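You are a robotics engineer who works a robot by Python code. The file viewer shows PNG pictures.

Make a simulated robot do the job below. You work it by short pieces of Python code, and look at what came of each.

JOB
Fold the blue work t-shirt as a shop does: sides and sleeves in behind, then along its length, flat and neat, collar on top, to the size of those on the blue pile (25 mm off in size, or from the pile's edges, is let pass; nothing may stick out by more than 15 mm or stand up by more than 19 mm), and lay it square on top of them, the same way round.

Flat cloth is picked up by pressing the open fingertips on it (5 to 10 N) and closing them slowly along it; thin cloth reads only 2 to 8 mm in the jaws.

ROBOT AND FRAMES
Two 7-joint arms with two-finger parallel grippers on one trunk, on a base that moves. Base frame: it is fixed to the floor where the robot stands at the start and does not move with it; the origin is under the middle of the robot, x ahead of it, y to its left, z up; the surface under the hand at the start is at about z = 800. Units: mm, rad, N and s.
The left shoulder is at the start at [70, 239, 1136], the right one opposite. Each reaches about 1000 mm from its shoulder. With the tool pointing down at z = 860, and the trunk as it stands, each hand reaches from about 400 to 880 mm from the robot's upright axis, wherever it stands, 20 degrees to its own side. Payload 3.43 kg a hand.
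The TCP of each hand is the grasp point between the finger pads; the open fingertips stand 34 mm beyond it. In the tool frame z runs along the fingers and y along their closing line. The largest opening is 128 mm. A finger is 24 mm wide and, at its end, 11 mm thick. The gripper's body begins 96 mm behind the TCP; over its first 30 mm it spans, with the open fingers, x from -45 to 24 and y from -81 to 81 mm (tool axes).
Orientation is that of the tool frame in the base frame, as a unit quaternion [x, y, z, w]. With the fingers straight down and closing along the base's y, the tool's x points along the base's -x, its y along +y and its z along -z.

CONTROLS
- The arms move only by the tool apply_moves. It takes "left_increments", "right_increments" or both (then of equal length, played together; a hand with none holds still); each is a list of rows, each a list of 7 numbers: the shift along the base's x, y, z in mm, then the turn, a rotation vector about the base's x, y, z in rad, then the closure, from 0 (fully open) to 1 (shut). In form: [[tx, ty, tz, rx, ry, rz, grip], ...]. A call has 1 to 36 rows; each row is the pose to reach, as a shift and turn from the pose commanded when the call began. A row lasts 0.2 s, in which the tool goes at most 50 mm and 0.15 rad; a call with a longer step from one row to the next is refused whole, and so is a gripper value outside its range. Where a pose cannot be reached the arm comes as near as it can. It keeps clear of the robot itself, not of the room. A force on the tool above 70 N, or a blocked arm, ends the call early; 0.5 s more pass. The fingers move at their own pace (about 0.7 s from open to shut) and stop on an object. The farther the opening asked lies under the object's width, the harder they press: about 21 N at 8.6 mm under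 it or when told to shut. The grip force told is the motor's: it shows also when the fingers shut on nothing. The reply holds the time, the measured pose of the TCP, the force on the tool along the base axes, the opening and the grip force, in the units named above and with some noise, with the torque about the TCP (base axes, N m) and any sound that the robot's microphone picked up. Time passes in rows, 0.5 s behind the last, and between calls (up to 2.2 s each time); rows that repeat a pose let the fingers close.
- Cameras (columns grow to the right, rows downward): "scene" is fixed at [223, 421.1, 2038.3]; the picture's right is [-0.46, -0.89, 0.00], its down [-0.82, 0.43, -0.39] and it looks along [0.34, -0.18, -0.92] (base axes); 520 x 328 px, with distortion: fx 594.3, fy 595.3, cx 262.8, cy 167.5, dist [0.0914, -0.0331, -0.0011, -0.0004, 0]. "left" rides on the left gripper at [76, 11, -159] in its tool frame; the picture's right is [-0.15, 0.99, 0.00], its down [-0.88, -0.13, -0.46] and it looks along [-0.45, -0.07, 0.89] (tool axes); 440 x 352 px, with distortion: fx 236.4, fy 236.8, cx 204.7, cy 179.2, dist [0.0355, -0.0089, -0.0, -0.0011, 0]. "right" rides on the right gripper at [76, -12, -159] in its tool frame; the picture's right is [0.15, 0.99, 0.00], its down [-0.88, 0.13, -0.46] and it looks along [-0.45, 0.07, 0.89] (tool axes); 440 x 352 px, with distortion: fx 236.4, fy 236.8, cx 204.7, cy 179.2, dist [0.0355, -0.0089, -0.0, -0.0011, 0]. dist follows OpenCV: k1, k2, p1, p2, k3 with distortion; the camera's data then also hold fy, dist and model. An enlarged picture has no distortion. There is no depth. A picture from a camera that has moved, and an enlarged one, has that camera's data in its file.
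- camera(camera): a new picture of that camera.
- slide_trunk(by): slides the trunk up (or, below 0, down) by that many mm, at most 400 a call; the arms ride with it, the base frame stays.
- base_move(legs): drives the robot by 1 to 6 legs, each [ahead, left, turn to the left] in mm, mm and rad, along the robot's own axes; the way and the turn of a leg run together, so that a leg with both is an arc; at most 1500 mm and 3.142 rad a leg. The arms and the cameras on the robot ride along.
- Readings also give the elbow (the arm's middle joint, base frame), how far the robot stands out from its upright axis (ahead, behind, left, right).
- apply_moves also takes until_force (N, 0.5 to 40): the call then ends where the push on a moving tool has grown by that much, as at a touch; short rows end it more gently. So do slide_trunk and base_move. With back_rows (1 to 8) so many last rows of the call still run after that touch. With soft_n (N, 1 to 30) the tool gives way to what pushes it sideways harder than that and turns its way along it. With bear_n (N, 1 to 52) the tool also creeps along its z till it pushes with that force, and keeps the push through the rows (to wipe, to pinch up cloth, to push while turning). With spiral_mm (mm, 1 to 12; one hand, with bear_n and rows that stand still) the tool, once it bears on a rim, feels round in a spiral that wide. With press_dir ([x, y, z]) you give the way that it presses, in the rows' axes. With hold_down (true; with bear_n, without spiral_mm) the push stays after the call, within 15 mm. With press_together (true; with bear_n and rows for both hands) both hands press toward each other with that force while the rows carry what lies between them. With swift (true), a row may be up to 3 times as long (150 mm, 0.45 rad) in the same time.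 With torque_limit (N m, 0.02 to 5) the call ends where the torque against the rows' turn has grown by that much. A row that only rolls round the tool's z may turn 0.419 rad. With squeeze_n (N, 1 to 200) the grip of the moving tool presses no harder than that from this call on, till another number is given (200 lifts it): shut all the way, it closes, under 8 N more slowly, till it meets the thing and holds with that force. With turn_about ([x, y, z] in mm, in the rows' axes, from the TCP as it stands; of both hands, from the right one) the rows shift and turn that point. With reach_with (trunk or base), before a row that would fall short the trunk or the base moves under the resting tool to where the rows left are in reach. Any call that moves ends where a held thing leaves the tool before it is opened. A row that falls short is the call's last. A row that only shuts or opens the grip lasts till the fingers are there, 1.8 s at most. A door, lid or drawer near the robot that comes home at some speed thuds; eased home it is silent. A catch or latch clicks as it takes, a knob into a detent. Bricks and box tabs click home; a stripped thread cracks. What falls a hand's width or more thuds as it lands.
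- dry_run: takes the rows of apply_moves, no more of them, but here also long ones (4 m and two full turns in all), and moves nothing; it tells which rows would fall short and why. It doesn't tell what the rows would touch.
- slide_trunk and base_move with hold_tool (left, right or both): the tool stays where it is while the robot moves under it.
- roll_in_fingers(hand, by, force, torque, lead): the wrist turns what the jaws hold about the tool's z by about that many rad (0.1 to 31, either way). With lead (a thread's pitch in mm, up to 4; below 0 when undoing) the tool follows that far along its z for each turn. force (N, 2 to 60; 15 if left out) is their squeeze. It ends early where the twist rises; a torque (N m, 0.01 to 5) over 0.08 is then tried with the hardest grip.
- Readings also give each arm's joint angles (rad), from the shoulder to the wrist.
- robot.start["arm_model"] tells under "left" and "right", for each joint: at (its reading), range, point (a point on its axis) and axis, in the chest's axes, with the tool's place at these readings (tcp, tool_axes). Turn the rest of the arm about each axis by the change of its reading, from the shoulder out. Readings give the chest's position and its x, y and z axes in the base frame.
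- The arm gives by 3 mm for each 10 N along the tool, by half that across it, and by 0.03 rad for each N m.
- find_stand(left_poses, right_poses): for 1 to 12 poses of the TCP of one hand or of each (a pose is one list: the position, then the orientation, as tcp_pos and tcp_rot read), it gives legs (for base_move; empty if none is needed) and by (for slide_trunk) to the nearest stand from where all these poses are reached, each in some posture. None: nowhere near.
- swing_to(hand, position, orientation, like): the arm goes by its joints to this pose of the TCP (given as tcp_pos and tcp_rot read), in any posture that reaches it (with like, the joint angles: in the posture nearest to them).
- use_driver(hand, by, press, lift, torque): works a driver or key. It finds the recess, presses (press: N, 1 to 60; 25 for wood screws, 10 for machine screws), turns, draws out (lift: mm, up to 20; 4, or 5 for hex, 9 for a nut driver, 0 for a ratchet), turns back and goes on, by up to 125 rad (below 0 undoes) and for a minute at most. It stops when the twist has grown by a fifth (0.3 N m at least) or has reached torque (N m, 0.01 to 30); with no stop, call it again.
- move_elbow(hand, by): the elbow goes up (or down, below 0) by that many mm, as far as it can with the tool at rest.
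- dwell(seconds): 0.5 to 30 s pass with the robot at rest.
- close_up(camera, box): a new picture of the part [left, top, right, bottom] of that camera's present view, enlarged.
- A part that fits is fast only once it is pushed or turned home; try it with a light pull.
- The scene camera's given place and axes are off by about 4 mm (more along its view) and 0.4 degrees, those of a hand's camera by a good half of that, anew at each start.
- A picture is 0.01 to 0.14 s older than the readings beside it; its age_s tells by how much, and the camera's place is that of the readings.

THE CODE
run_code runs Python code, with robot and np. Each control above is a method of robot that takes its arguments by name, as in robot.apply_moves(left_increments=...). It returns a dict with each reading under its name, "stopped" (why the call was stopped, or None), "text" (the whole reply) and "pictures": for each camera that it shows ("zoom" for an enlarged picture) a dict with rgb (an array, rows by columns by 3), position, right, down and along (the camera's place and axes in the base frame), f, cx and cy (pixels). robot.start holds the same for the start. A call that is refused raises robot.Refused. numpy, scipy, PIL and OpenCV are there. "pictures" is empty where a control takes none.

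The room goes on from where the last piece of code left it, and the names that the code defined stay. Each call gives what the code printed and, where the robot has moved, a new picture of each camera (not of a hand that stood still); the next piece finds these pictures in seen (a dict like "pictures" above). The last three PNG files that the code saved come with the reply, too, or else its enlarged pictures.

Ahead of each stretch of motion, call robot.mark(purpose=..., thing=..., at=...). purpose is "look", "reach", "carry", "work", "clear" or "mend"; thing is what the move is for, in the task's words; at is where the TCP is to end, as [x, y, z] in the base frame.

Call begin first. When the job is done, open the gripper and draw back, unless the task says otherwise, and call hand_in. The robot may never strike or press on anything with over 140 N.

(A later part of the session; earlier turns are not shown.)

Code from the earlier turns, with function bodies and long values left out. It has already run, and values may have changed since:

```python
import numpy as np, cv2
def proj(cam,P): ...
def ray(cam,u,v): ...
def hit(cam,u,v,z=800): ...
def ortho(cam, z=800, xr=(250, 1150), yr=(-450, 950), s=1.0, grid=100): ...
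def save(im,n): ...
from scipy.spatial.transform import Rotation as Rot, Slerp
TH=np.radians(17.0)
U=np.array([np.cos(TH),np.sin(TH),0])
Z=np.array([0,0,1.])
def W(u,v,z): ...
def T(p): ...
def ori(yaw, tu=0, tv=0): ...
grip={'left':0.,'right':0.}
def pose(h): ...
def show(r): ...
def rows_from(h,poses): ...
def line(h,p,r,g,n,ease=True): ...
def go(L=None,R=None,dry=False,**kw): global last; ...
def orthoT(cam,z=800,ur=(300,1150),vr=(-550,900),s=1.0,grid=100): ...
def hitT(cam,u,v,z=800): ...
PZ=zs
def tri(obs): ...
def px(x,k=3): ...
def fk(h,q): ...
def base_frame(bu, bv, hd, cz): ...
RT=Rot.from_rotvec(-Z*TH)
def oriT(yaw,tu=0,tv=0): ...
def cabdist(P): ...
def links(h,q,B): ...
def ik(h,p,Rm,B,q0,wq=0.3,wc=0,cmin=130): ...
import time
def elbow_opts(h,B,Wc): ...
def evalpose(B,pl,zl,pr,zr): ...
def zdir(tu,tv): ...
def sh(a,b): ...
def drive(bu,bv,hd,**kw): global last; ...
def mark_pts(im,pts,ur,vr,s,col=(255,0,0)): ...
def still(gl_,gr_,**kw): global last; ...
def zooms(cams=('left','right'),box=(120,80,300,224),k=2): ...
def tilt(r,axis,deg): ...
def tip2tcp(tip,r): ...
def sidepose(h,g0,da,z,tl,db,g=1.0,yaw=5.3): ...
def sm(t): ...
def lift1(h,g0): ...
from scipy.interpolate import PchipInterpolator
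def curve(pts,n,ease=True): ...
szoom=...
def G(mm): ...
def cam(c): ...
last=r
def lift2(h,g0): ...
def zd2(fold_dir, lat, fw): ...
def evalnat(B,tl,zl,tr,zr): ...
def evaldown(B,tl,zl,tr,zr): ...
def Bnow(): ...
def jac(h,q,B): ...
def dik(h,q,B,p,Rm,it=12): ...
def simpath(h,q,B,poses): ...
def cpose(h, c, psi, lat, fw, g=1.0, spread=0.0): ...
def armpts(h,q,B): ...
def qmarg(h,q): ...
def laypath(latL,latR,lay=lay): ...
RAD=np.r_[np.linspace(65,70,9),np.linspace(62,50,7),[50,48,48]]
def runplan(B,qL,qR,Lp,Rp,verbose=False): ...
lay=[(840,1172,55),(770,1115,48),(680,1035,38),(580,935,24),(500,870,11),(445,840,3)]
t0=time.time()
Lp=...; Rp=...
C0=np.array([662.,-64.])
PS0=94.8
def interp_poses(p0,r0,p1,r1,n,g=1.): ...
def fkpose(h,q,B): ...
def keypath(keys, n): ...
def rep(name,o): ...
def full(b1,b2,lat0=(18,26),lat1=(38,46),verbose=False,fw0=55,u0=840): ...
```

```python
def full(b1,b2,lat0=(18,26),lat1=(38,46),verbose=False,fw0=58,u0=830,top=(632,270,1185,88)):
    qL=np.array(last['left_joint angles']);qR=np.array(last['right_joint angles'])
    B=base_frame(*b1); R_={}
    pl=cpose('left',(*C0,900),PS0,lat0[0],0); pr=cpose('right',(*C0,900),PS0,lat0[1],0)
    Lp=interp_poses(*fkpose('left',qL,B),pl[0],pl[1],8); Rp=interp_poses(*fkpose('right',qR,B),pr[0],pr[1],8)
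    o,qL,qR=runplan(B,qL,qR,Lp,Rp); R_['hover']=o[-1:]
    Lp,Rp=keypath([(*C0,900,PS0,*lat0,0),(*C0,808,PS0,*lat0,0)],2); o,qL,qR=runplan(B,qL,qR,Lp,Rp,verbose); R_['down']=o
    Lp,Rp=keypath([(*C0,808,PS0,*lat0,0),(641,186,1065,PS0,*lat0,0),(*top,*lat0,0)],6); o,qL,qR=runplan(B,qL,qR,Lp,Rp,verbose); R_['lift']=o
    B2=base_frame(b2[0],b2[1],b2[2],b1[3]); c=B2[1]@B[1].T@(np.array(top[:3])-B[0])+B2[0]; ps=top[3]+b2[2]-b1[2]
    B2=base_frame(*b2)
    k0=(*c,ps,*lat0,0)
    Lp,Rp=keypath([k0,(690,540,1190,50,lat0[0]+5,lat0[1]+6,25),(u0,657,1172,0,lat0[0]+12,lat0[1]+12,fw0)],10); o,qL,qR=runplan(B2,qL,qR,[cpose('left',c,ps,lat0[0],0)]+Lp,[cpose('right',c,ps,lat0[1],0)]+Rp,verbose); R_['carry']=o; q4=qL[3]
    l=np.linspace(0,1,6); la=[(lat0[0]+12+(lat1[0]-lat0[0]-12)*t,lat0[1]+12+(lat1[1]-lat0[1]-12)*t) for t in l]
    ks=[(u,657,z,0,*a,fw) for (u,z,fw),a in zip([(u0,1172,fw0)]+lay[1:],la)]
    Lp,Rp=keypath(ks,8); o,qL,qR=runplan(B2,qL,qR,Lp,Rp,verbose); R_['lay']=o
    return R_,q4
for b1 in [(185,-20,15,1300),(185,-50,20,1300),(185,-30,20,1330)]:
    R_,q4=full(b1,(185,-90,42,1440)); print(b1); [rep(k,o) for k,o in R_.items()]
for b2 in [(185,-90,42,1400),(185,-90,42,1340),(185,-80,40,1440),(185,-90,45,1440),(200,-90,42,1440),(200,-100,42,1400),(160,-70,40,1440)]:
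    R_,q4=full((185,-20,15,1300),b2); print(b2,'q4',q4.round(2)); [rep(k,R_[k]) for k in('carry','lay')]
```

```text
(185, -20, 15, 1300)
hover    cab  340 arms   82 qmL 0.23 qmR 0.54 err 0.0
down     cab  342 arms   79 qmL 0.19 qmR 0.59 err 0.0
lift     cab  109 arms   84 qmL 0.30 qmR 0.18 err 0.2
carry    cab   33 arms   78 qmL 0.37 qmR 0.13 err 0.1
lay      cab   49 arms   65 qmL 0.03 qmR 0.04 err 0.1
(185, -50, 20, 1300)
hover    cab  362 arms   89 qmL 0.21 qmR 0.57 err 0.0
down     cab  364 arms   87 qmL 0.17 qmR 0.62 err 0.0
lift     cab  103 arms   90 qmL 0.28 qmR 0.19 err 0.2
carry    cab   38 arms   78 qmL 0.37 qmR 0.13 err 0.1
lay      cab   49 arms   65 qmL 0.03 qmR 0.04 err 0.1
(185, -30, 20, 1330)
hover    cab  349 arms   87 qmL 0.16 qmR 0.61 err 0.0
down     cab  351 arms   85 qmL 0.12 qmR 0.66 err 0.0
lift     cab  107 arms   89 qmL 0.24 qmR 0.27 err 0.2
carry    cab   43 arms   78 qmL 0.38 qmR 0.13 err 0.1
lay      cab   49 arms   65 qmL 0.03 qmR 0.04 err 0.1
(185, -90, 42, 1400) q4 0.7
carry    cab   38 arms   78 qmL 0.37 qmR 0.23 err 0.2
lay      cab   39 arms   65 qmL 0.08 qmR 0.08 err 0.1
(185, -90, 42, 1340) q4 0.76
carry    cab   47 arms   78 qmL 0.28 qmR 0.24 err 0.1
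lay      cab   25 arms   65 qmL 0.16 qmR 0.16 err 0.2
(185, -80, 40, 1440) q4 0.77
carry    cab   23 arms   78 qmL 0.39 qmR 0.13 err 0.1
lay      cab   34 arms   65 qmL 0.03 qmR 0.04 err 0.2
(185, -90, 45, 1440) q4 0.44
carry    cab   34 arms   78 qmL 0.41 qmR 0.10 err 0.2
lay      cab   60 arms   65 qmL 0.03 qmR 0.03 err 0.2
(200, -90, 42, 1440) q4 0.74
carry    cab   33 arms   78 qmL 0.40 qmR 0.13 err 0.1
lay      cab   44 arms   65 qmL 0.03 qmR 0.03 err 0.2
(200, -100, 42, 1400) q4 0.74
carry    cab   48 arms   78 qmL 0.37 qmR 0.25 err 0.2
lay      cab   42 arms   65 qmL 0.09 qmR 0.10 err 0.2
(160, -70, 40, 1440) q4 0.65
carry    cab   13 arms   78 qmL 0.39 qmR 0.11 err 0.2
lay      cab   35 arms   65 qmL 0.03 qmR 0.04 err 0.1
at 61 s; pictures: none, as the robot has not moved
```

```python
b1=(185,-40,20,1320); LAT0=(18,26); gP=G(66)
robot.mark(purpose='reach',thing='blue work t-shirt, middle fold line',at=cpose('left',(*C0,808),PS0,LAT0[0],0)[0].tolist())
r=robot.slide_trunk(by=float(b1[3]-last['chest position'][2])); last=r; show(r)
def rel_to_now(ps,b):
    # pose wanted after the base has gone to b -> pose to take now
    bx,by,bh=last['robot x, y, heading']; Rz=Rot.from_rotvec(Z*(bh-(TH+np.radians(b[2]))))
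    p,r,g=ps; return (Rz.apply(p-W(b[0],b[1],0))+np.array([bx,by,0]),Rz*r,g)
pl=rel_to_now(cpose('left',(*C0,915),PS0,LAT0[0],0,gP),b1); pr=rel_to_now(cpose('right',(*C0,915),PS0,LAT0[1],0,gP),b1)
L=line('left',pl[0],pl[1],gP,17); R=line('right',pr[0],pr[1],gP,17)
print(T(pl[0]),T(pr[0]))
o,_,_=runplan(Bnow(),np.array(last['left_joint angles']),np.array(last['right_joint angles']),L,R); rep('hover',o)
d=go(L,R,dry=True)
if 'every row' in d['text']:
    r=go(L,R)
```

```text
left uvz [ 715.   249.6 1148.1] F [ 0.8  0.4 -0.5] open 54.8 gf 0.0 elbow [ 480.  494. 1428.] q [ 2.02  0.93 -2.    1.92 -1.35  1.42 -0.57]
right uvz [ 768.7 -362.8 1147.3] F [-0.7 -0.1 -0.5] open 55.2 gf 0.0 elbow [ 522. -600. 1415.] q [ 1.91  0.81 -1.89  1.74 -1.36  1.46 -0.79]
t 64.4 stopped None base [164.5, -23.1, 0.293] chest z 1318.7
[ 515.1854178  -236.91651973  947.33592155] [ 694.88025062 -286.45435187  945.55899757]
hover    cab  195 arms   90 qmL 0.17 qmR 0.55 err 0.2
every row is in reach
left uvz [ 514.6 -237.1  948.2] F [ 0.4  0.5 -0.8] open 64.7 gf 0.1 elbow [ 633.   45. 1323.] q [ 1.61 -0.22 -2.02  1.64 -1.21  1.13  1.43]
right uvz [ 694.9 -287.   946.8] F [-0.1 -0.1  0.2] open 64.2 gf 0.0 elbow [ 575. -549. 1276.] q [ 1.47  0.66 -1.85  1.57 -1.23  1.42 -2.04]
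t 69.2 stopped None base [164.5, -23.1, 0.293] chest z 1319.2
at 69 s; pictures: scene, right, left
```

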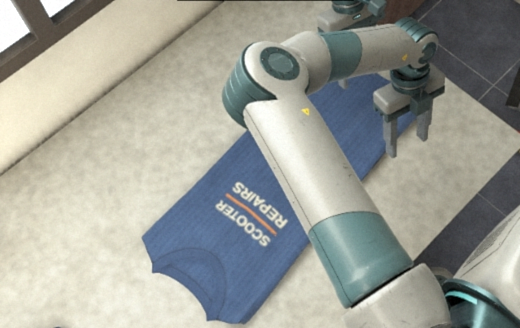

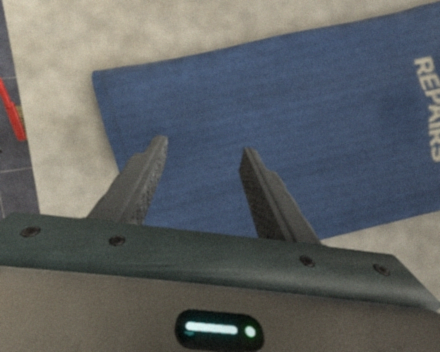

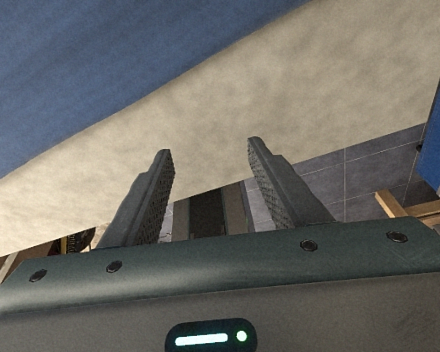

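```python
z=robot.close_up(camera='left',box=[150,160,270,256])['pictures']['zoom']; save(cv2.resize((255*(z['rgb']/255.)**0.7).astype(np.uint8),None,fx=2,fy=2,interpolation=cv2.INTER_CUBIC),'a.png'); ZK=z
cl=seen['left']; o=T(cl['position']); print(o)
for uv in [(174,210),(190,205),(219,195),(240,190),(245,190)]:
    d=T(ray(cl,*uv)); print(uv,[(o+(uu-o[0])/d[0]*d).round().tolist() for uu in (250,150,50)])
```

```text
[ 630.22264321 -280.51650572 1076.2       ]
(174, 210) [[250.0, -58.0, 740.0], [150.0, 1.0, 651.0], [50.0, 59.0, 563.0]]
(190, 205) [[250.0, -98.0, 740.0], [150.0, -51.0, 651.0], [50.0, -3.0, 563.0]]
(219, 195) [[250.0, -169.0, 737.0], [150.0, -140.0, 647.0], [50.0, -110.0, 558.0]]
(240, 190) [[250.0, -217.0, 741.0], [150.0, -200.0, 653.0], [50.0, -183.0, 564.0]]
(245, 190) [[250.0, -227.0, 745.0], [150.0, -213.0, 658.0], [50.0, -199.0, 571.0]]
at 69 s; pictures: a.png
```

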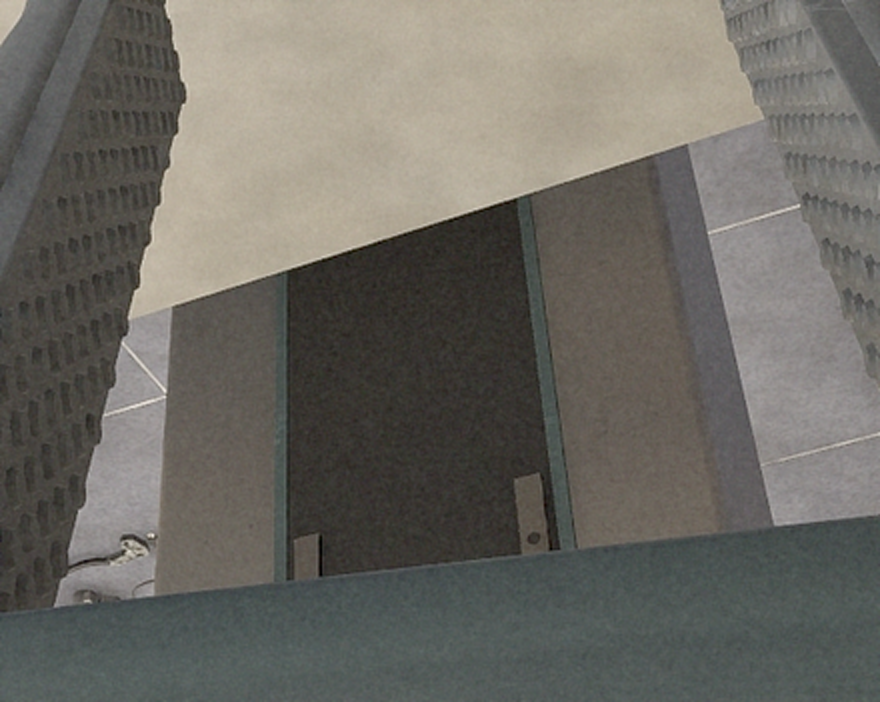

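```python
r=drive(*b1[:3])
cl5,cr5=cam('left'),cam('right')
pL=T(cpose('left',(*C0,808),PS0,0,0)[0]); pR=T(cpose('right',(*C0,808),PS0,0,0)[0])
ur,vr=(400,900),(-420,330)
a=mark_pts(orthoT(cl5,810,ur,vr,1.4,50),[pL,pR],ur,vr,1.4); b=mark_pts(orthoT(cr5,810,ur,vr,1.4,50),[pL,pR],ur,vr,1.4)
save(a,'a.png'); save(b,'b.png')
```

```text
leg [39.338 23.907  0.351]
left uvz [584.5 -70.5 947.9] F [ 0.3  0.3 -0.4] open 64.7 gf 0.0 elbow [ 597.  237. 1322.] q [ 1.61 -0.22 -2.02  1.64 -1.21  1.13  1.42]
right uvz [770.2 -55.  946.5] F [-0.8  0.1  0. ] open 64.2 gf 0.1 elbow [ 749. -339. 1275.] q [ 1.47  0.65 -1.85  1.56 -1.23  1.42 -2.04]
t 71.1 stopped None base [184.9, 20.2, 0.647] chest z 1319.5
base uv [182.7 -34.7   0. ] hd 20.1 out [710.0, 300.0, 310.0, 560.0]
at 71 s; pictures: scene, right, left, a.png, b.png
```

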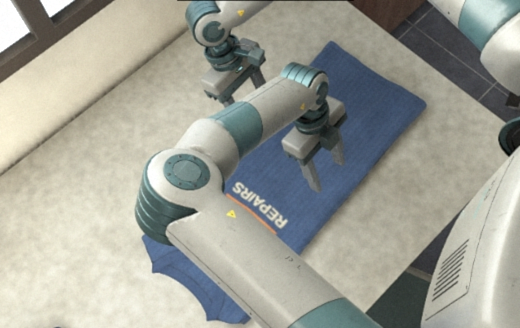

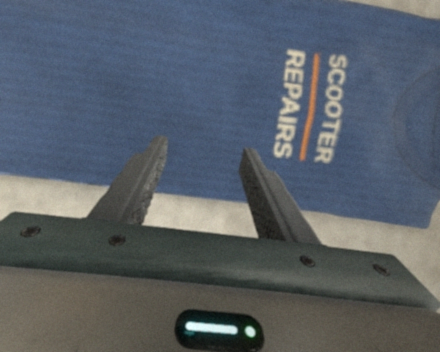

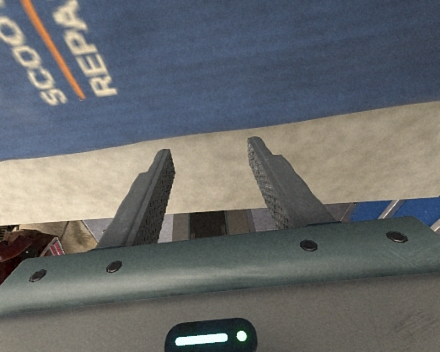

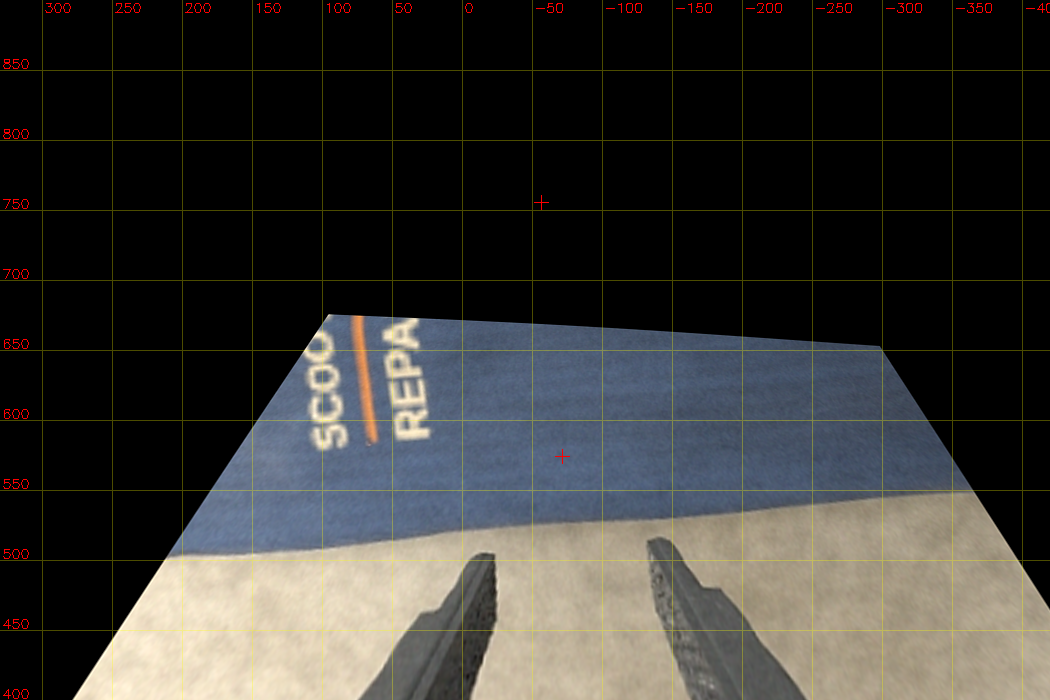

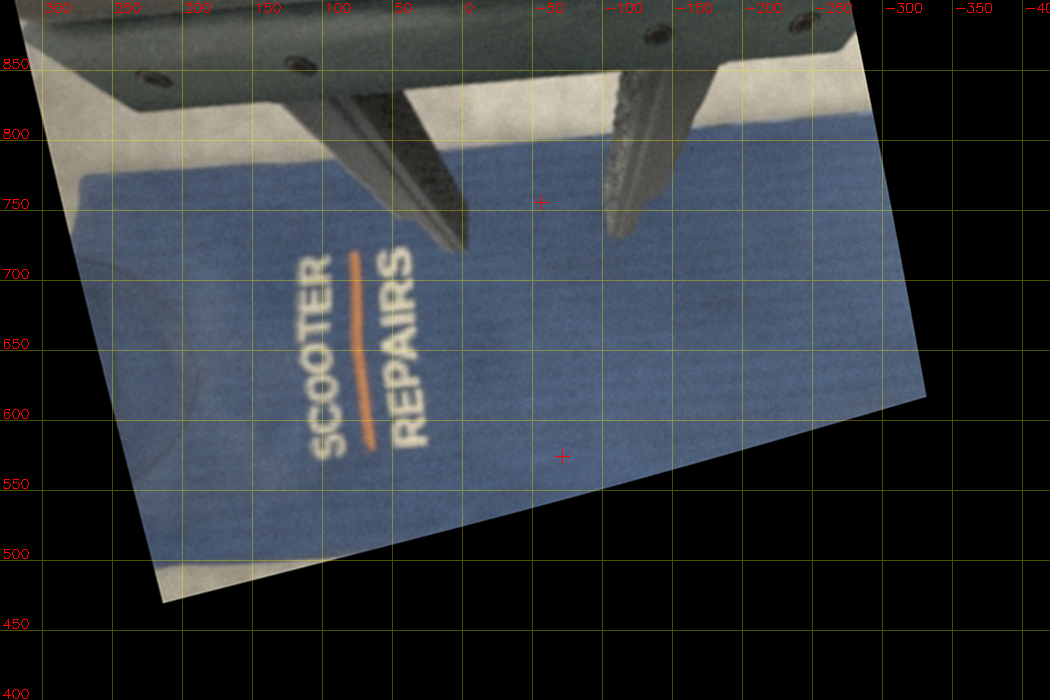

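```python
C0=np.array([663.,-63.])
pl=cpose('left',(*C0,817),PS0,LAT0[0],0,gP); pr=cpose('right',(*C0,818),PS0,LAT0[1],0,gP)
robot.mark(purpose='reach',thing='blue work t-shirt, middle fold line',at=pl[0].tolist())
r=go(line('left',*pl,6),line('right',*pr,6))
r=still([gP]*7,[gP]*7,bear_n=8,press_dir=[0,0,-1])
for h in('left','right'):
    p,rr=pose(h); print(h,'tip',T(p+34*rr.apply([0,0,1])).round(1))
```

```text
left uvz [586.2 -69.8 849.7] F [ 0.9  1.3 -0.1] open 64.7 gf 0.0 elbow [ 591.  228. 1238.] q [ 1.41 -0.24 -2.09  1.5  -1.35  1.11  1.38]
right uvz [771.4 -55.  848.4] F [-0.9  0.5  0.1] open 64.2 gf 0.1 elbow [ 743. -317. 1217.] q [ 1.32  0.59 -1.87  1.41 -1.3   1.33 -2.13]
t 72.8 stopped None base [185.2, 20.2, 0.647] chest z 1319.5
left uvz [585.9 -69.8 839.9] F [0.4 1.2 9.7] open 64.7 gf 0.1 elbow [ 589.  226. 1231.] q [ 1.39 -0.24 -2.1   1.48 -1.36  1.1   1.37]
right uvz [771.6 -54.3 839. ] F [-0.9  0.3  8.4] open 64.2 gf 0.1 elbow [ 742. -313. 1210.] q [ 1.3   0.58 -1.87  1.39 -1.31  1.32 -2.15]
t 74.4 stopped None base [185.1, 20.2, 0.647] chest z 1319.8
left tip [575.3 -70.8 807.6]
right tip [756.6 -55.4 808.5]
at 74 s; pictures: scene, right, left
```

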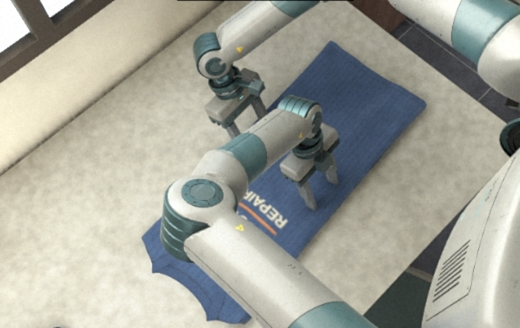

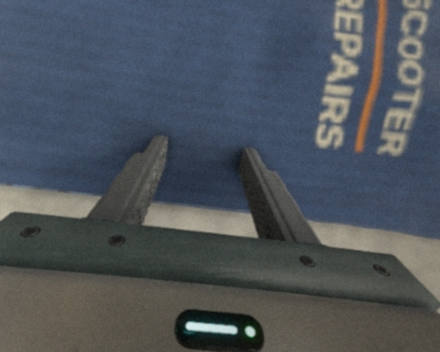

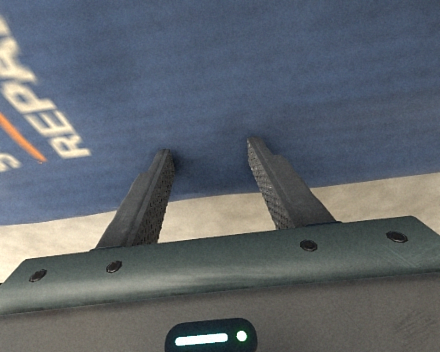

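```python
show(last); print(grip)
for c in ('left','right'):
    p=cam(c); print(c,'camera at',T(p['position']).round(1),'before',T(seen[c]['position']).round(1)); save(cv2.resize(p['rgb'],None,fx=2,fy=2),f'z_{c}.png')
```

```text
left uvz [585.9 -69.8 839.9] F [0.4 1.2 9.7] open 64.7 gf 0.1 elbow [ 589.  226. 1231.] q [ 1.39 -0.24 -2.1   1.48 -1.36  1.1   1.37]
right uvz [771.6 -54.3 839. ] F [-0.9  0.3  8.4] open 64.2 gf 0.1 elbow [ 742. -313. 1210.] q [ 1.3   0.58 -1.87  1.39 -1.31  1.32 -2.15]
t 74.4 stopped None base [185.1, 20.2, 0.647] chest z 1319.8
{'left': 0.484375, 'right': 0.484375}
left camera at [709.2 -70.7 968.2] before [709.2 -70.7 968.2]
right camera at [ 773.1  -66.6 1015.2] before [ 773.1  -66.6 1015.2]
at 74 s; pictures: z_left.png, z_right.png
```

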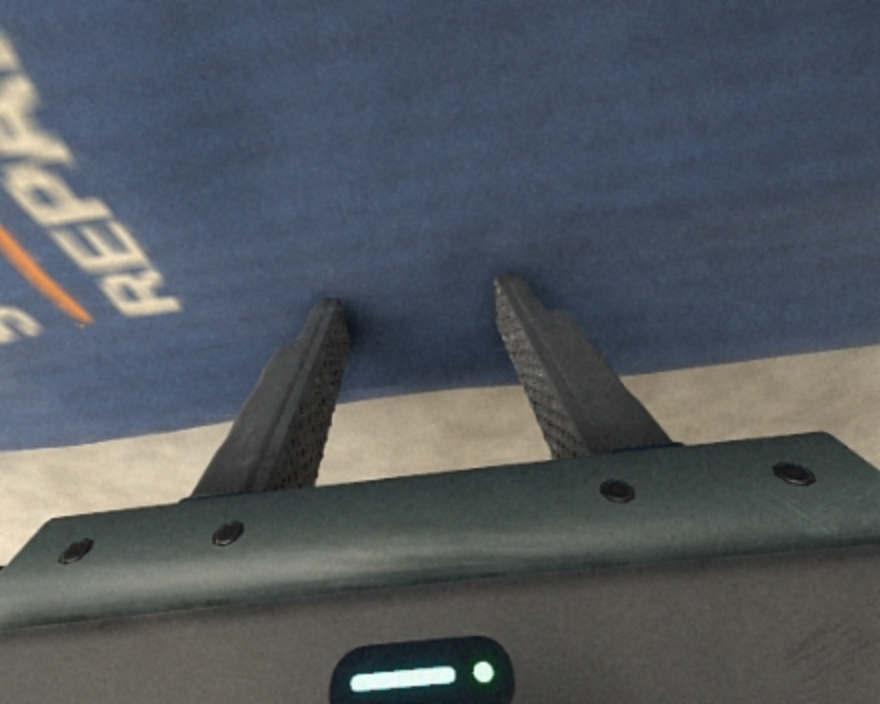

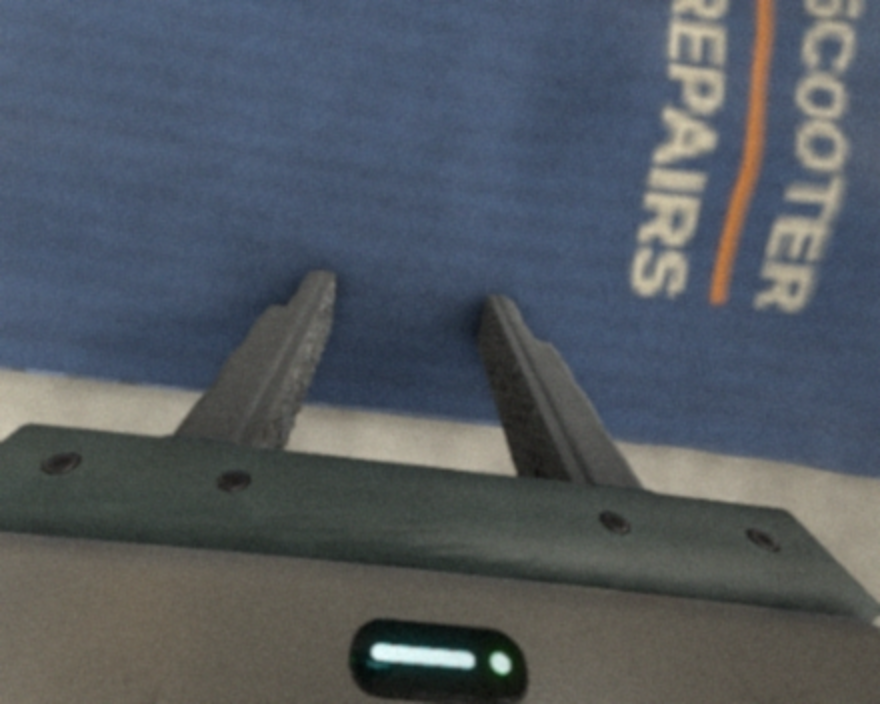

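```python
Bw2=Rot.from_rotvec(Z*np.radians(PS0)).apply(U)
robot.mark(purpose='work',thing='blue work t-shirt, pinch middle fold line',at=(pose('left')[0]+27*Bw2).tolist())
ops=[66,66,61,56,51,46,41,36,31,26,21,16,0,0,0,0]
rows=[]
for o in ops:
    d=Bw2*(66-max(o,11))/2
    rows.append([float(d[0]),float(d[1]),0,0,0,0,float(G(o))])
r=robot.apply_moves(left_increments=rows,right_increments=rows,bear_n=8,press_dir=[0,0,-1]); last=r; show(r); grip['left']=grip['right']=1.
for h in('left','right'):
    p,rr=pose(h); print(h,'tip',T(p+34*rr.apply([0,0,1])).round(1))
zooms(box=(90,30,330,222),k=2); _=szoom((150,20,450,328))
```

```text
left uvz [583.1 -44.2 839.9] F [ 1.2 -2.2  8. ] open 7.3 gf 18.0 elbow [ 588.  252. 1236.] q [ 1.41 -0.18 -2.12  1.54 -1.38  1.08  1.37]
right uvz [769.7 -27.9 839. ] F [-0.9 -3.   9. ] open 7.7 gf 19.4 elbow [ 745. -289. 1206.] q [ 1.3   0.52 -1.86  1.35 -1.3   1.33 -2.13]
t 77.8 stopped None base [185.2, 20.2, 0.647] chest z 1319.6
left tip [572.8 -45.4 807.5]
right tip [754.7 -29.1 808.5]
at 78 s; pictures: scene, right, left, z_left.png, z_right.png, s.png
```

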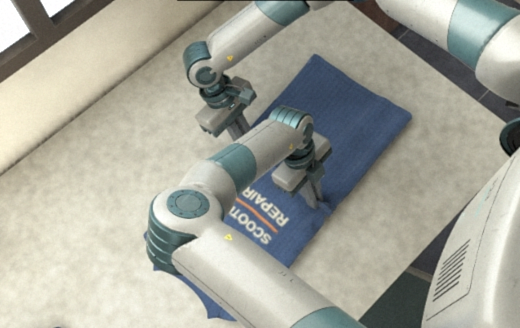

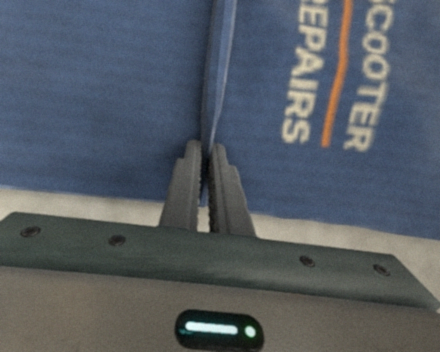

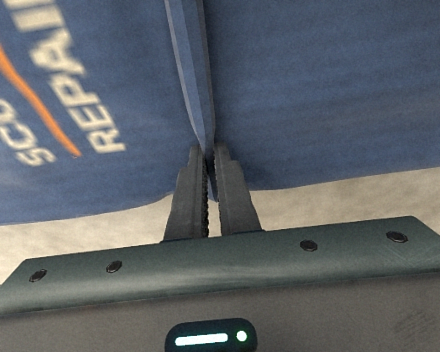

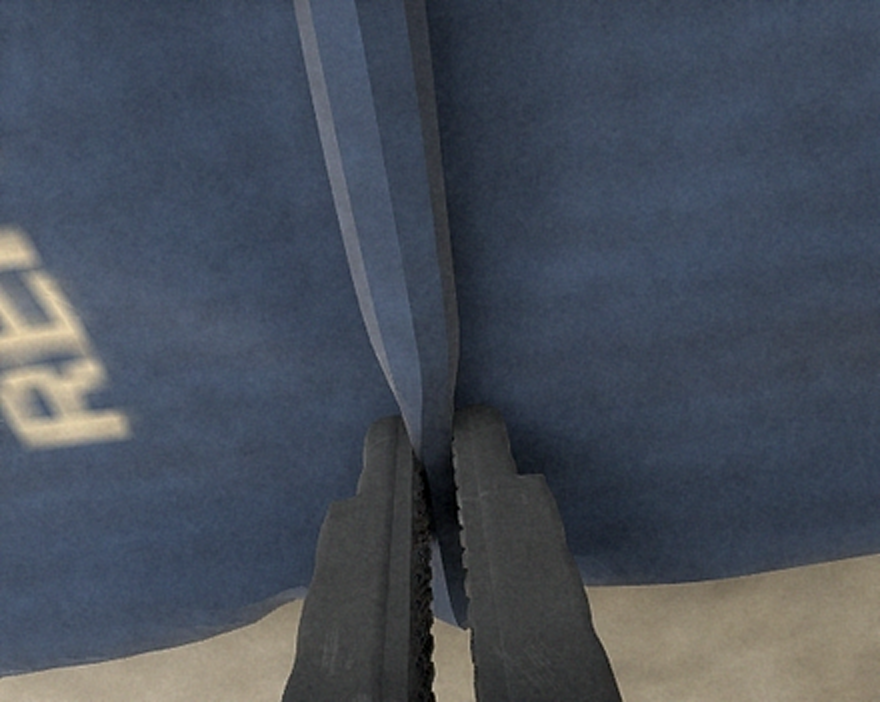

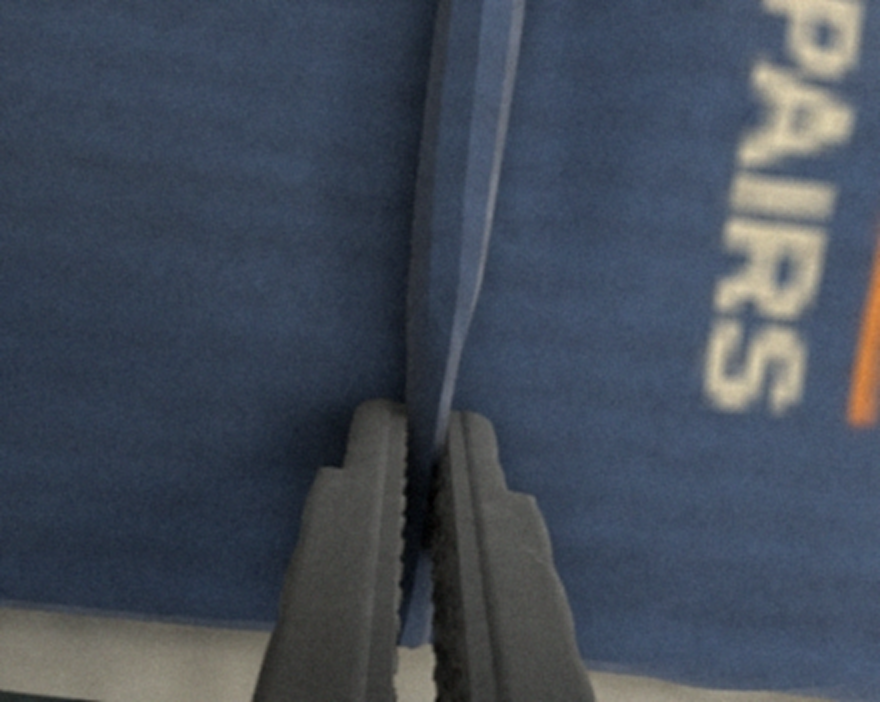

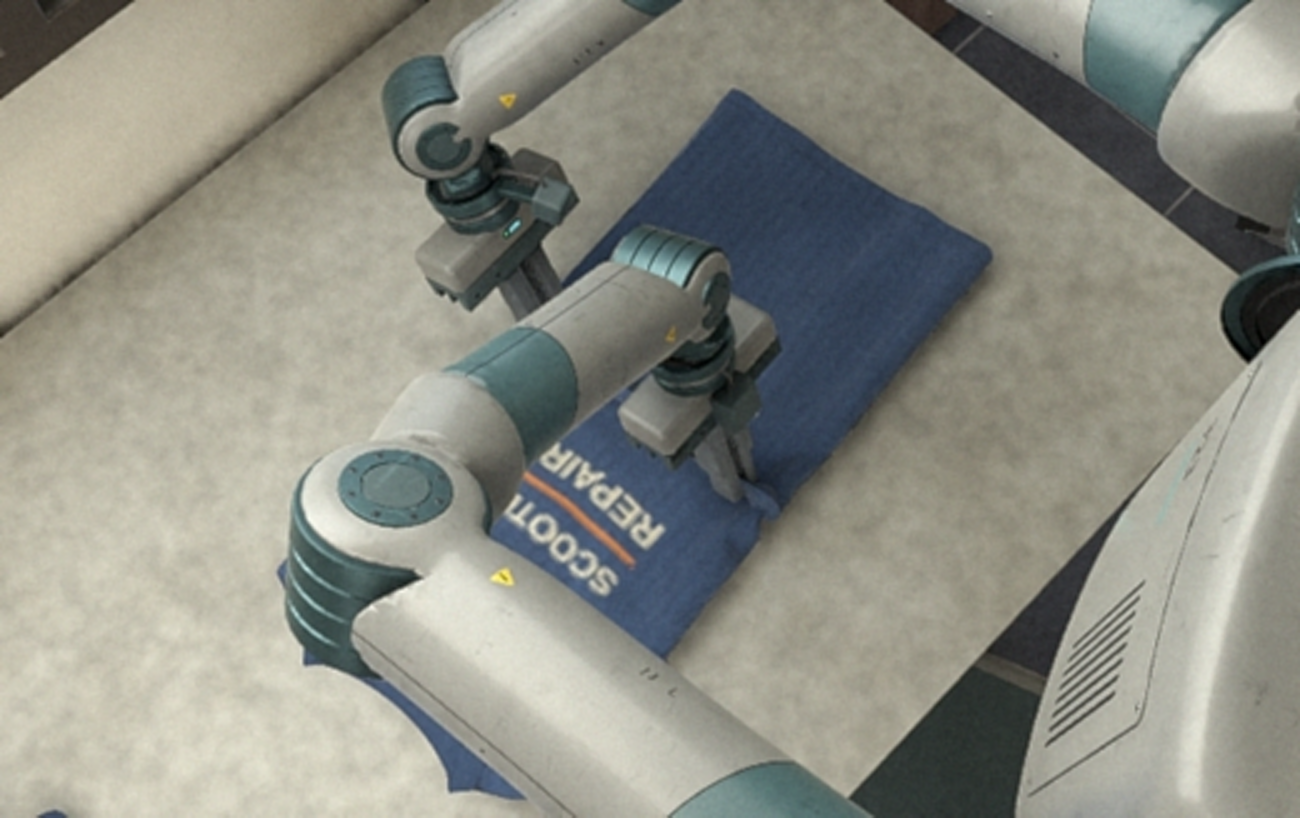

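```python
C1=np.array([660.7,-37.3]); lat0=LAT0
def qnow(): return np.array(last['left_joint angles']),np.array(last['right_joint angles'])
def plan_rest(top,b2,lat1=(39,47),u0=830,fw0=58,verbose=False):
    B=Bnow(); qL,qR=qnow()
    Lp,Rp=keypath([(*C1,808,PS0,*lat0,0),(650,85,925,PS0,*lat0,0),(641,200,1055,PS0,*lat0,0),(638,262,1150,90,*lat0,0),(*top,*lat0,0)],12)
    o,qL,qR=runplan(B,qL,qR,Lp,Rp,verbose); rep('lift',o)
    hd1=np.degrees(np.arctan2(B[1][1,0],B[1][0,0])); cabs=[]
    for t in np.linspace(0,1,6):
        Bt=base_frame(B[0][0]+(b2[0]-B[0][0])*t,B[0][1]+(b2[1]-B[0][1])*t,hd1+(b2[2]-hd1)*t,B[0][2]); cabs.append(round((cabdist(armpts('left',qL,Bt)[0])-RAD).min()))
    print('drive cab',cabs)
    c=Bt[1]@base_frame(0,0,hd1,0)[1].T@(np.array(top[:3])-B[0])+Bt[0]; ps=top[3]+b2[2]-hd1
    print('after drive',c.round(),round(ps))
    B2=base_frame(*b2)
    Lp,Rp=keypath([(*c,ps,*lat0,0),(690,550,1192,46,lat0[0]+5,lat0[1]+6,25),(u0,657,1175,0,lat0[0]+12,lat0[1]+12,fw0)],10)
    o,qL,qR=runplan(B2,qL,qR,[cpose('left',c,ps,lat0[0],0)]+Lp,[cpose('right',c,ps,lat0[1],0)]+Rp,verbose); rep('carry',o)
    l=np.linspace(0,1,6); la=[(lat0[0]+12+(lat1[0]-lat0[0]-12)*t,lat0[1]+12+(lat1[1]-lat0[1]-12)*t) for t in l]
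    ks=[(u,657,z,0,*a,fw) for (u,z,fw),a in zip([(u0,1175,fw0)]+lay[1:],la)]
    Lp,Rp=keypath(ks,8); o,qL,qR=runplan(B2,qL,qR,Lp,Rp,verbose); rep('lay',o)
for top in [(645,285,1190,80),(660,290,1190,70)]:
    for b2 in [(190,-95,43,1420),(190,-90,44,1400)]:
        print(top,b2); plan_rest(top,b2)
```

```text
(645, 285, 1190, 80) (190, -95, 43, 1420)
lift     cab  101 arms   89 qmL 0.27 qmR 0.25 err 0.0
drive cab [100, 65, 41, 38, 44, 55]
after drive [ 483.  385. 1190.] 103
carry    cab   41 arms   78 qmL 0.37 qmR 0.19 err 0.2
lay      cab   47 arms   64 qmL 0.13 qmR 0.03 err 0.1
(645, 285, 1190, 80) (190, -90, 44, 1400)
lift     cab  101 arms   89 qmL 0.27 qmR 0.25 err 0.0
drive cab [100, 62, 37, 34, 40, 50]
after drive [ 474.  395. 1190.] 104
carry    cab   38 arms   78 qmL 0.34 qmR 0.21 err 0.2
lay      cab   40 arms   64 qmL 0.15 qmR 0.03 err 0.1
(660, 290, 1190, 70) (190, -95, 43, 1420)
lift     cab  106 arms   90 qmL 0.27 qmR 0.26 err 0.0
drive cab [107, 70, 45, 39, 44, 54]
after drive [ 494.  396. 1190.] 93
carry    cab   41 arms   78 qmL 0.36 qmR 0.18 err 0.1
lay      cab   47 arms   64 qmL 0.14 qmR 0.03 err 0.1
(660, 290, 1190, 70) (190, -90, 44, 1400)
lift     cab  106 arms   90 qmL 0.27 qmR 0.26 err 0.0
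drive cab [107, 68, 41, 35, 40, 50]
after drive [ 486.  406. 1190.] 94
carry    cab   38 arms   78 qmL 0.34 qmR 0.21 err 0.1
lay      cab   40 arms   64 qmL 0.16 qmR 0.03 err 0.1
at 78 s; pictures: none, as the robot has not moved
```

```python
top=(650,283,1190,78)
L,R=keypath([(*C1,808,PS0,*lat0,0),(650,85,925,PS0,*lat0,0),(641,200,1055,PS0,*lat0,0),(640,262,1150,90,*lat0,0),(*top,*lat0,0)],26)
d=go(L,R,dry=True)
if 'every row' in d['text']:
    robot.mark(purpose='work',thing='blue work t-shirt, fold along its length',at=L[-1][0].tolist())
    r=go(L,R)
    zooms(box=(40,0,340,240),k=2); _=szoom((60,60,400,328))
```

```text
every row is in reach
left uvz [ 575.   300.4 1219.2] F [ 1.6 -1.  -1.6] open 7.0 gf 17.4 elbow [ 409.  526. 1482.] q [ 2.05  0.6  -1.87  1.93 -1.01  1.67  0.68]
right uvz [ 756.7  261.2 1217.2] F [-0.8  0.  -1.2] open 7.7 gf 20.0 elbow [ 718.  -67. 1398.] q [ 1.76  0.   -1.62  0.9  -0.94  1.7  -1.64]
t 84.1 stopped None base [185.1, 20.2, 0.647] chest z 1319.6
at 85 s; pictures: scene, right, left, z_left.png, z_right.png, s.png
```

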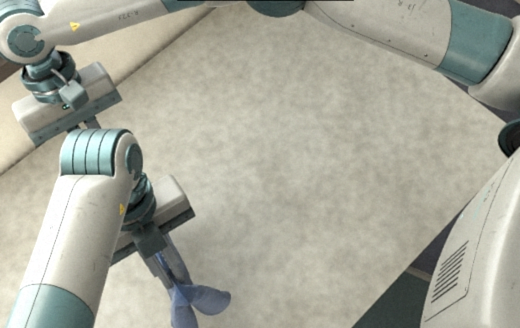

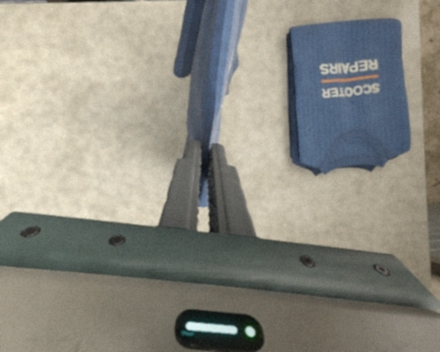

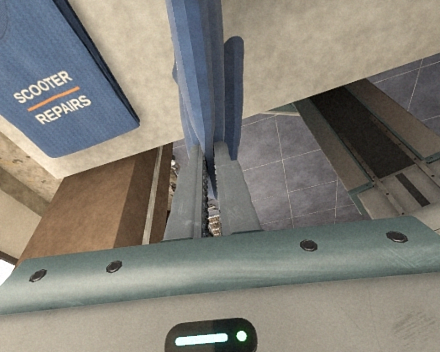

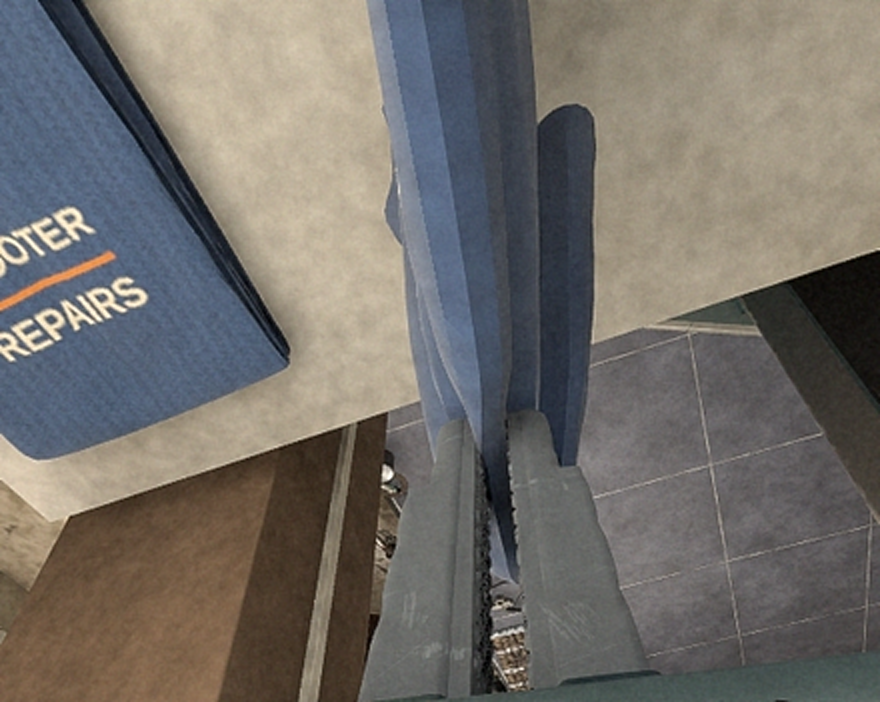

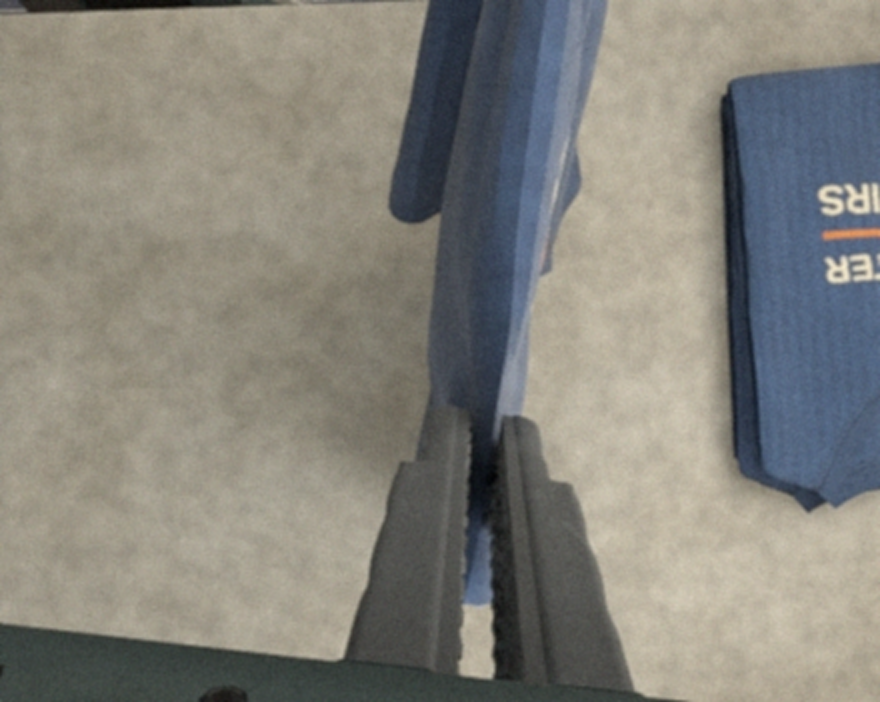

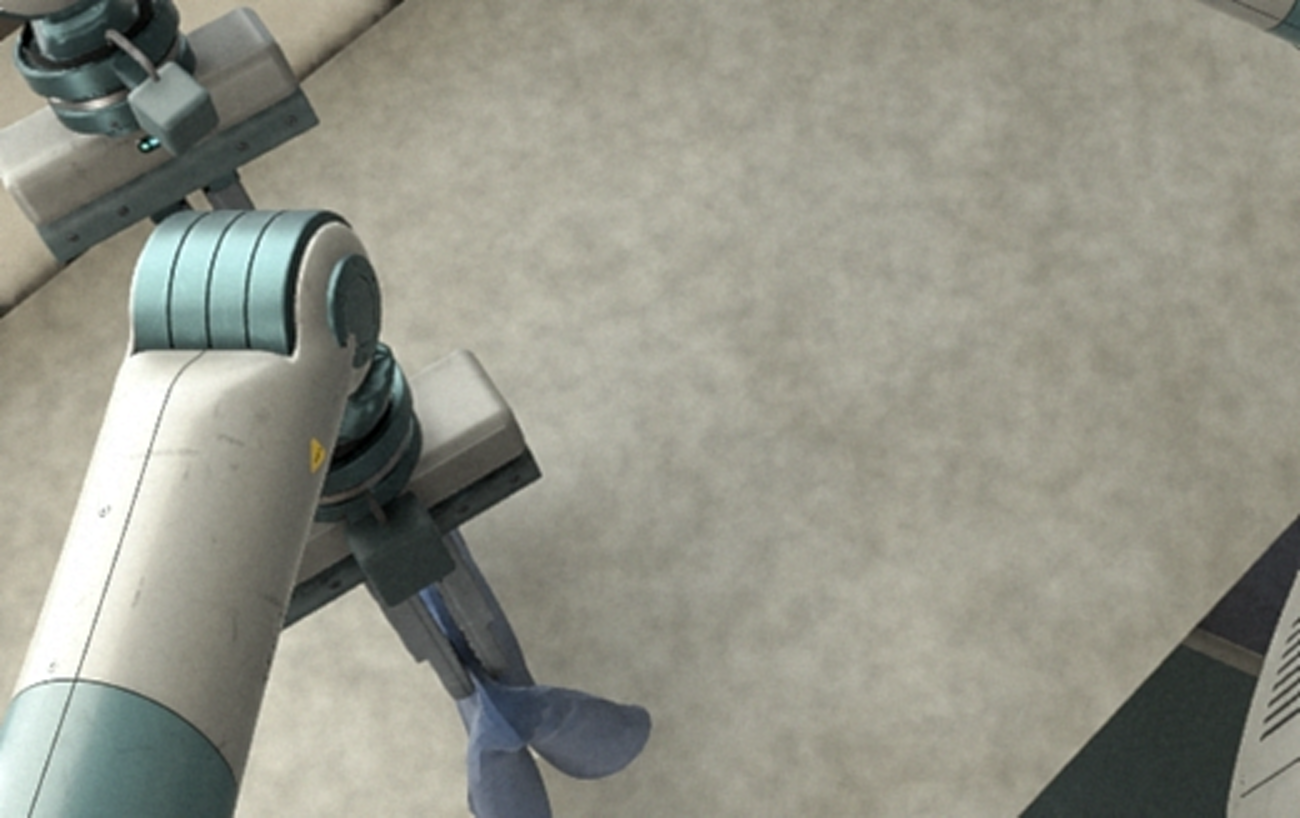

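```python
zr=robot.close_up(camera='right',box=[255,5,445-10,185])['pictures']['zoom']; ZR2=zr
print(zr['rgb'].shape)
save(cv2.resize(zr['rgb'],None,fx=3,fy=3,interpolation=cv2.INTER_CUBIC),'a.png')
zl=robot.close_up(camera='left',box=[0,0,240,260])['pictures']['zoom']; ZL2=zl
save(cv2.resize(zl['rgb'],None,fx=3,fy=3,interpolation=cv2.INTER_CUBIC),'b.png'); print(zl['rgb'].shape)
def orange(camd):
    im=camd['rgb'].astype(float); m=(im[...,0]-im[...,2]>55)&(im[...,0]-im[...,1]>30)&(im[...,0]>140)
    n,lab,st,cen=cv2.connectedComponentsWithStats(m.astype(np.uint8))
    best=None
    for i in range(1,n):
        ys,xs=np.nonzero(lab==i)
        if len(xs)<40: continue
        P=np.c_[xs,ys].astype(float); c=P.mean(0); w,vv=np.linalg.eigh(np.cov(P.T))
        if w[1]/w[0]>60:
            t=(P-c)@vv[:,1]; best=(c+vv[:,1]*(t.min()-.5),c+vv[:,1]*(t.max()+.5))
    return best
print(orange(ZR2),orange(PZ[0]),orange(ZL2))
```

```text
(351, 440, 3)
(351, 440, 3)
(array([318.64956342, 138.65975127]), array([209.44207972, 148.37083569])) (array([254.13585771, 136.34675944]), array([267.5578596 , 238.69340725])) (array([146.7957928 , 116.37221509]), array([ 79.30627751, 147.6929368 ]))
at 85 s; pictures: a.png, b.png
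```

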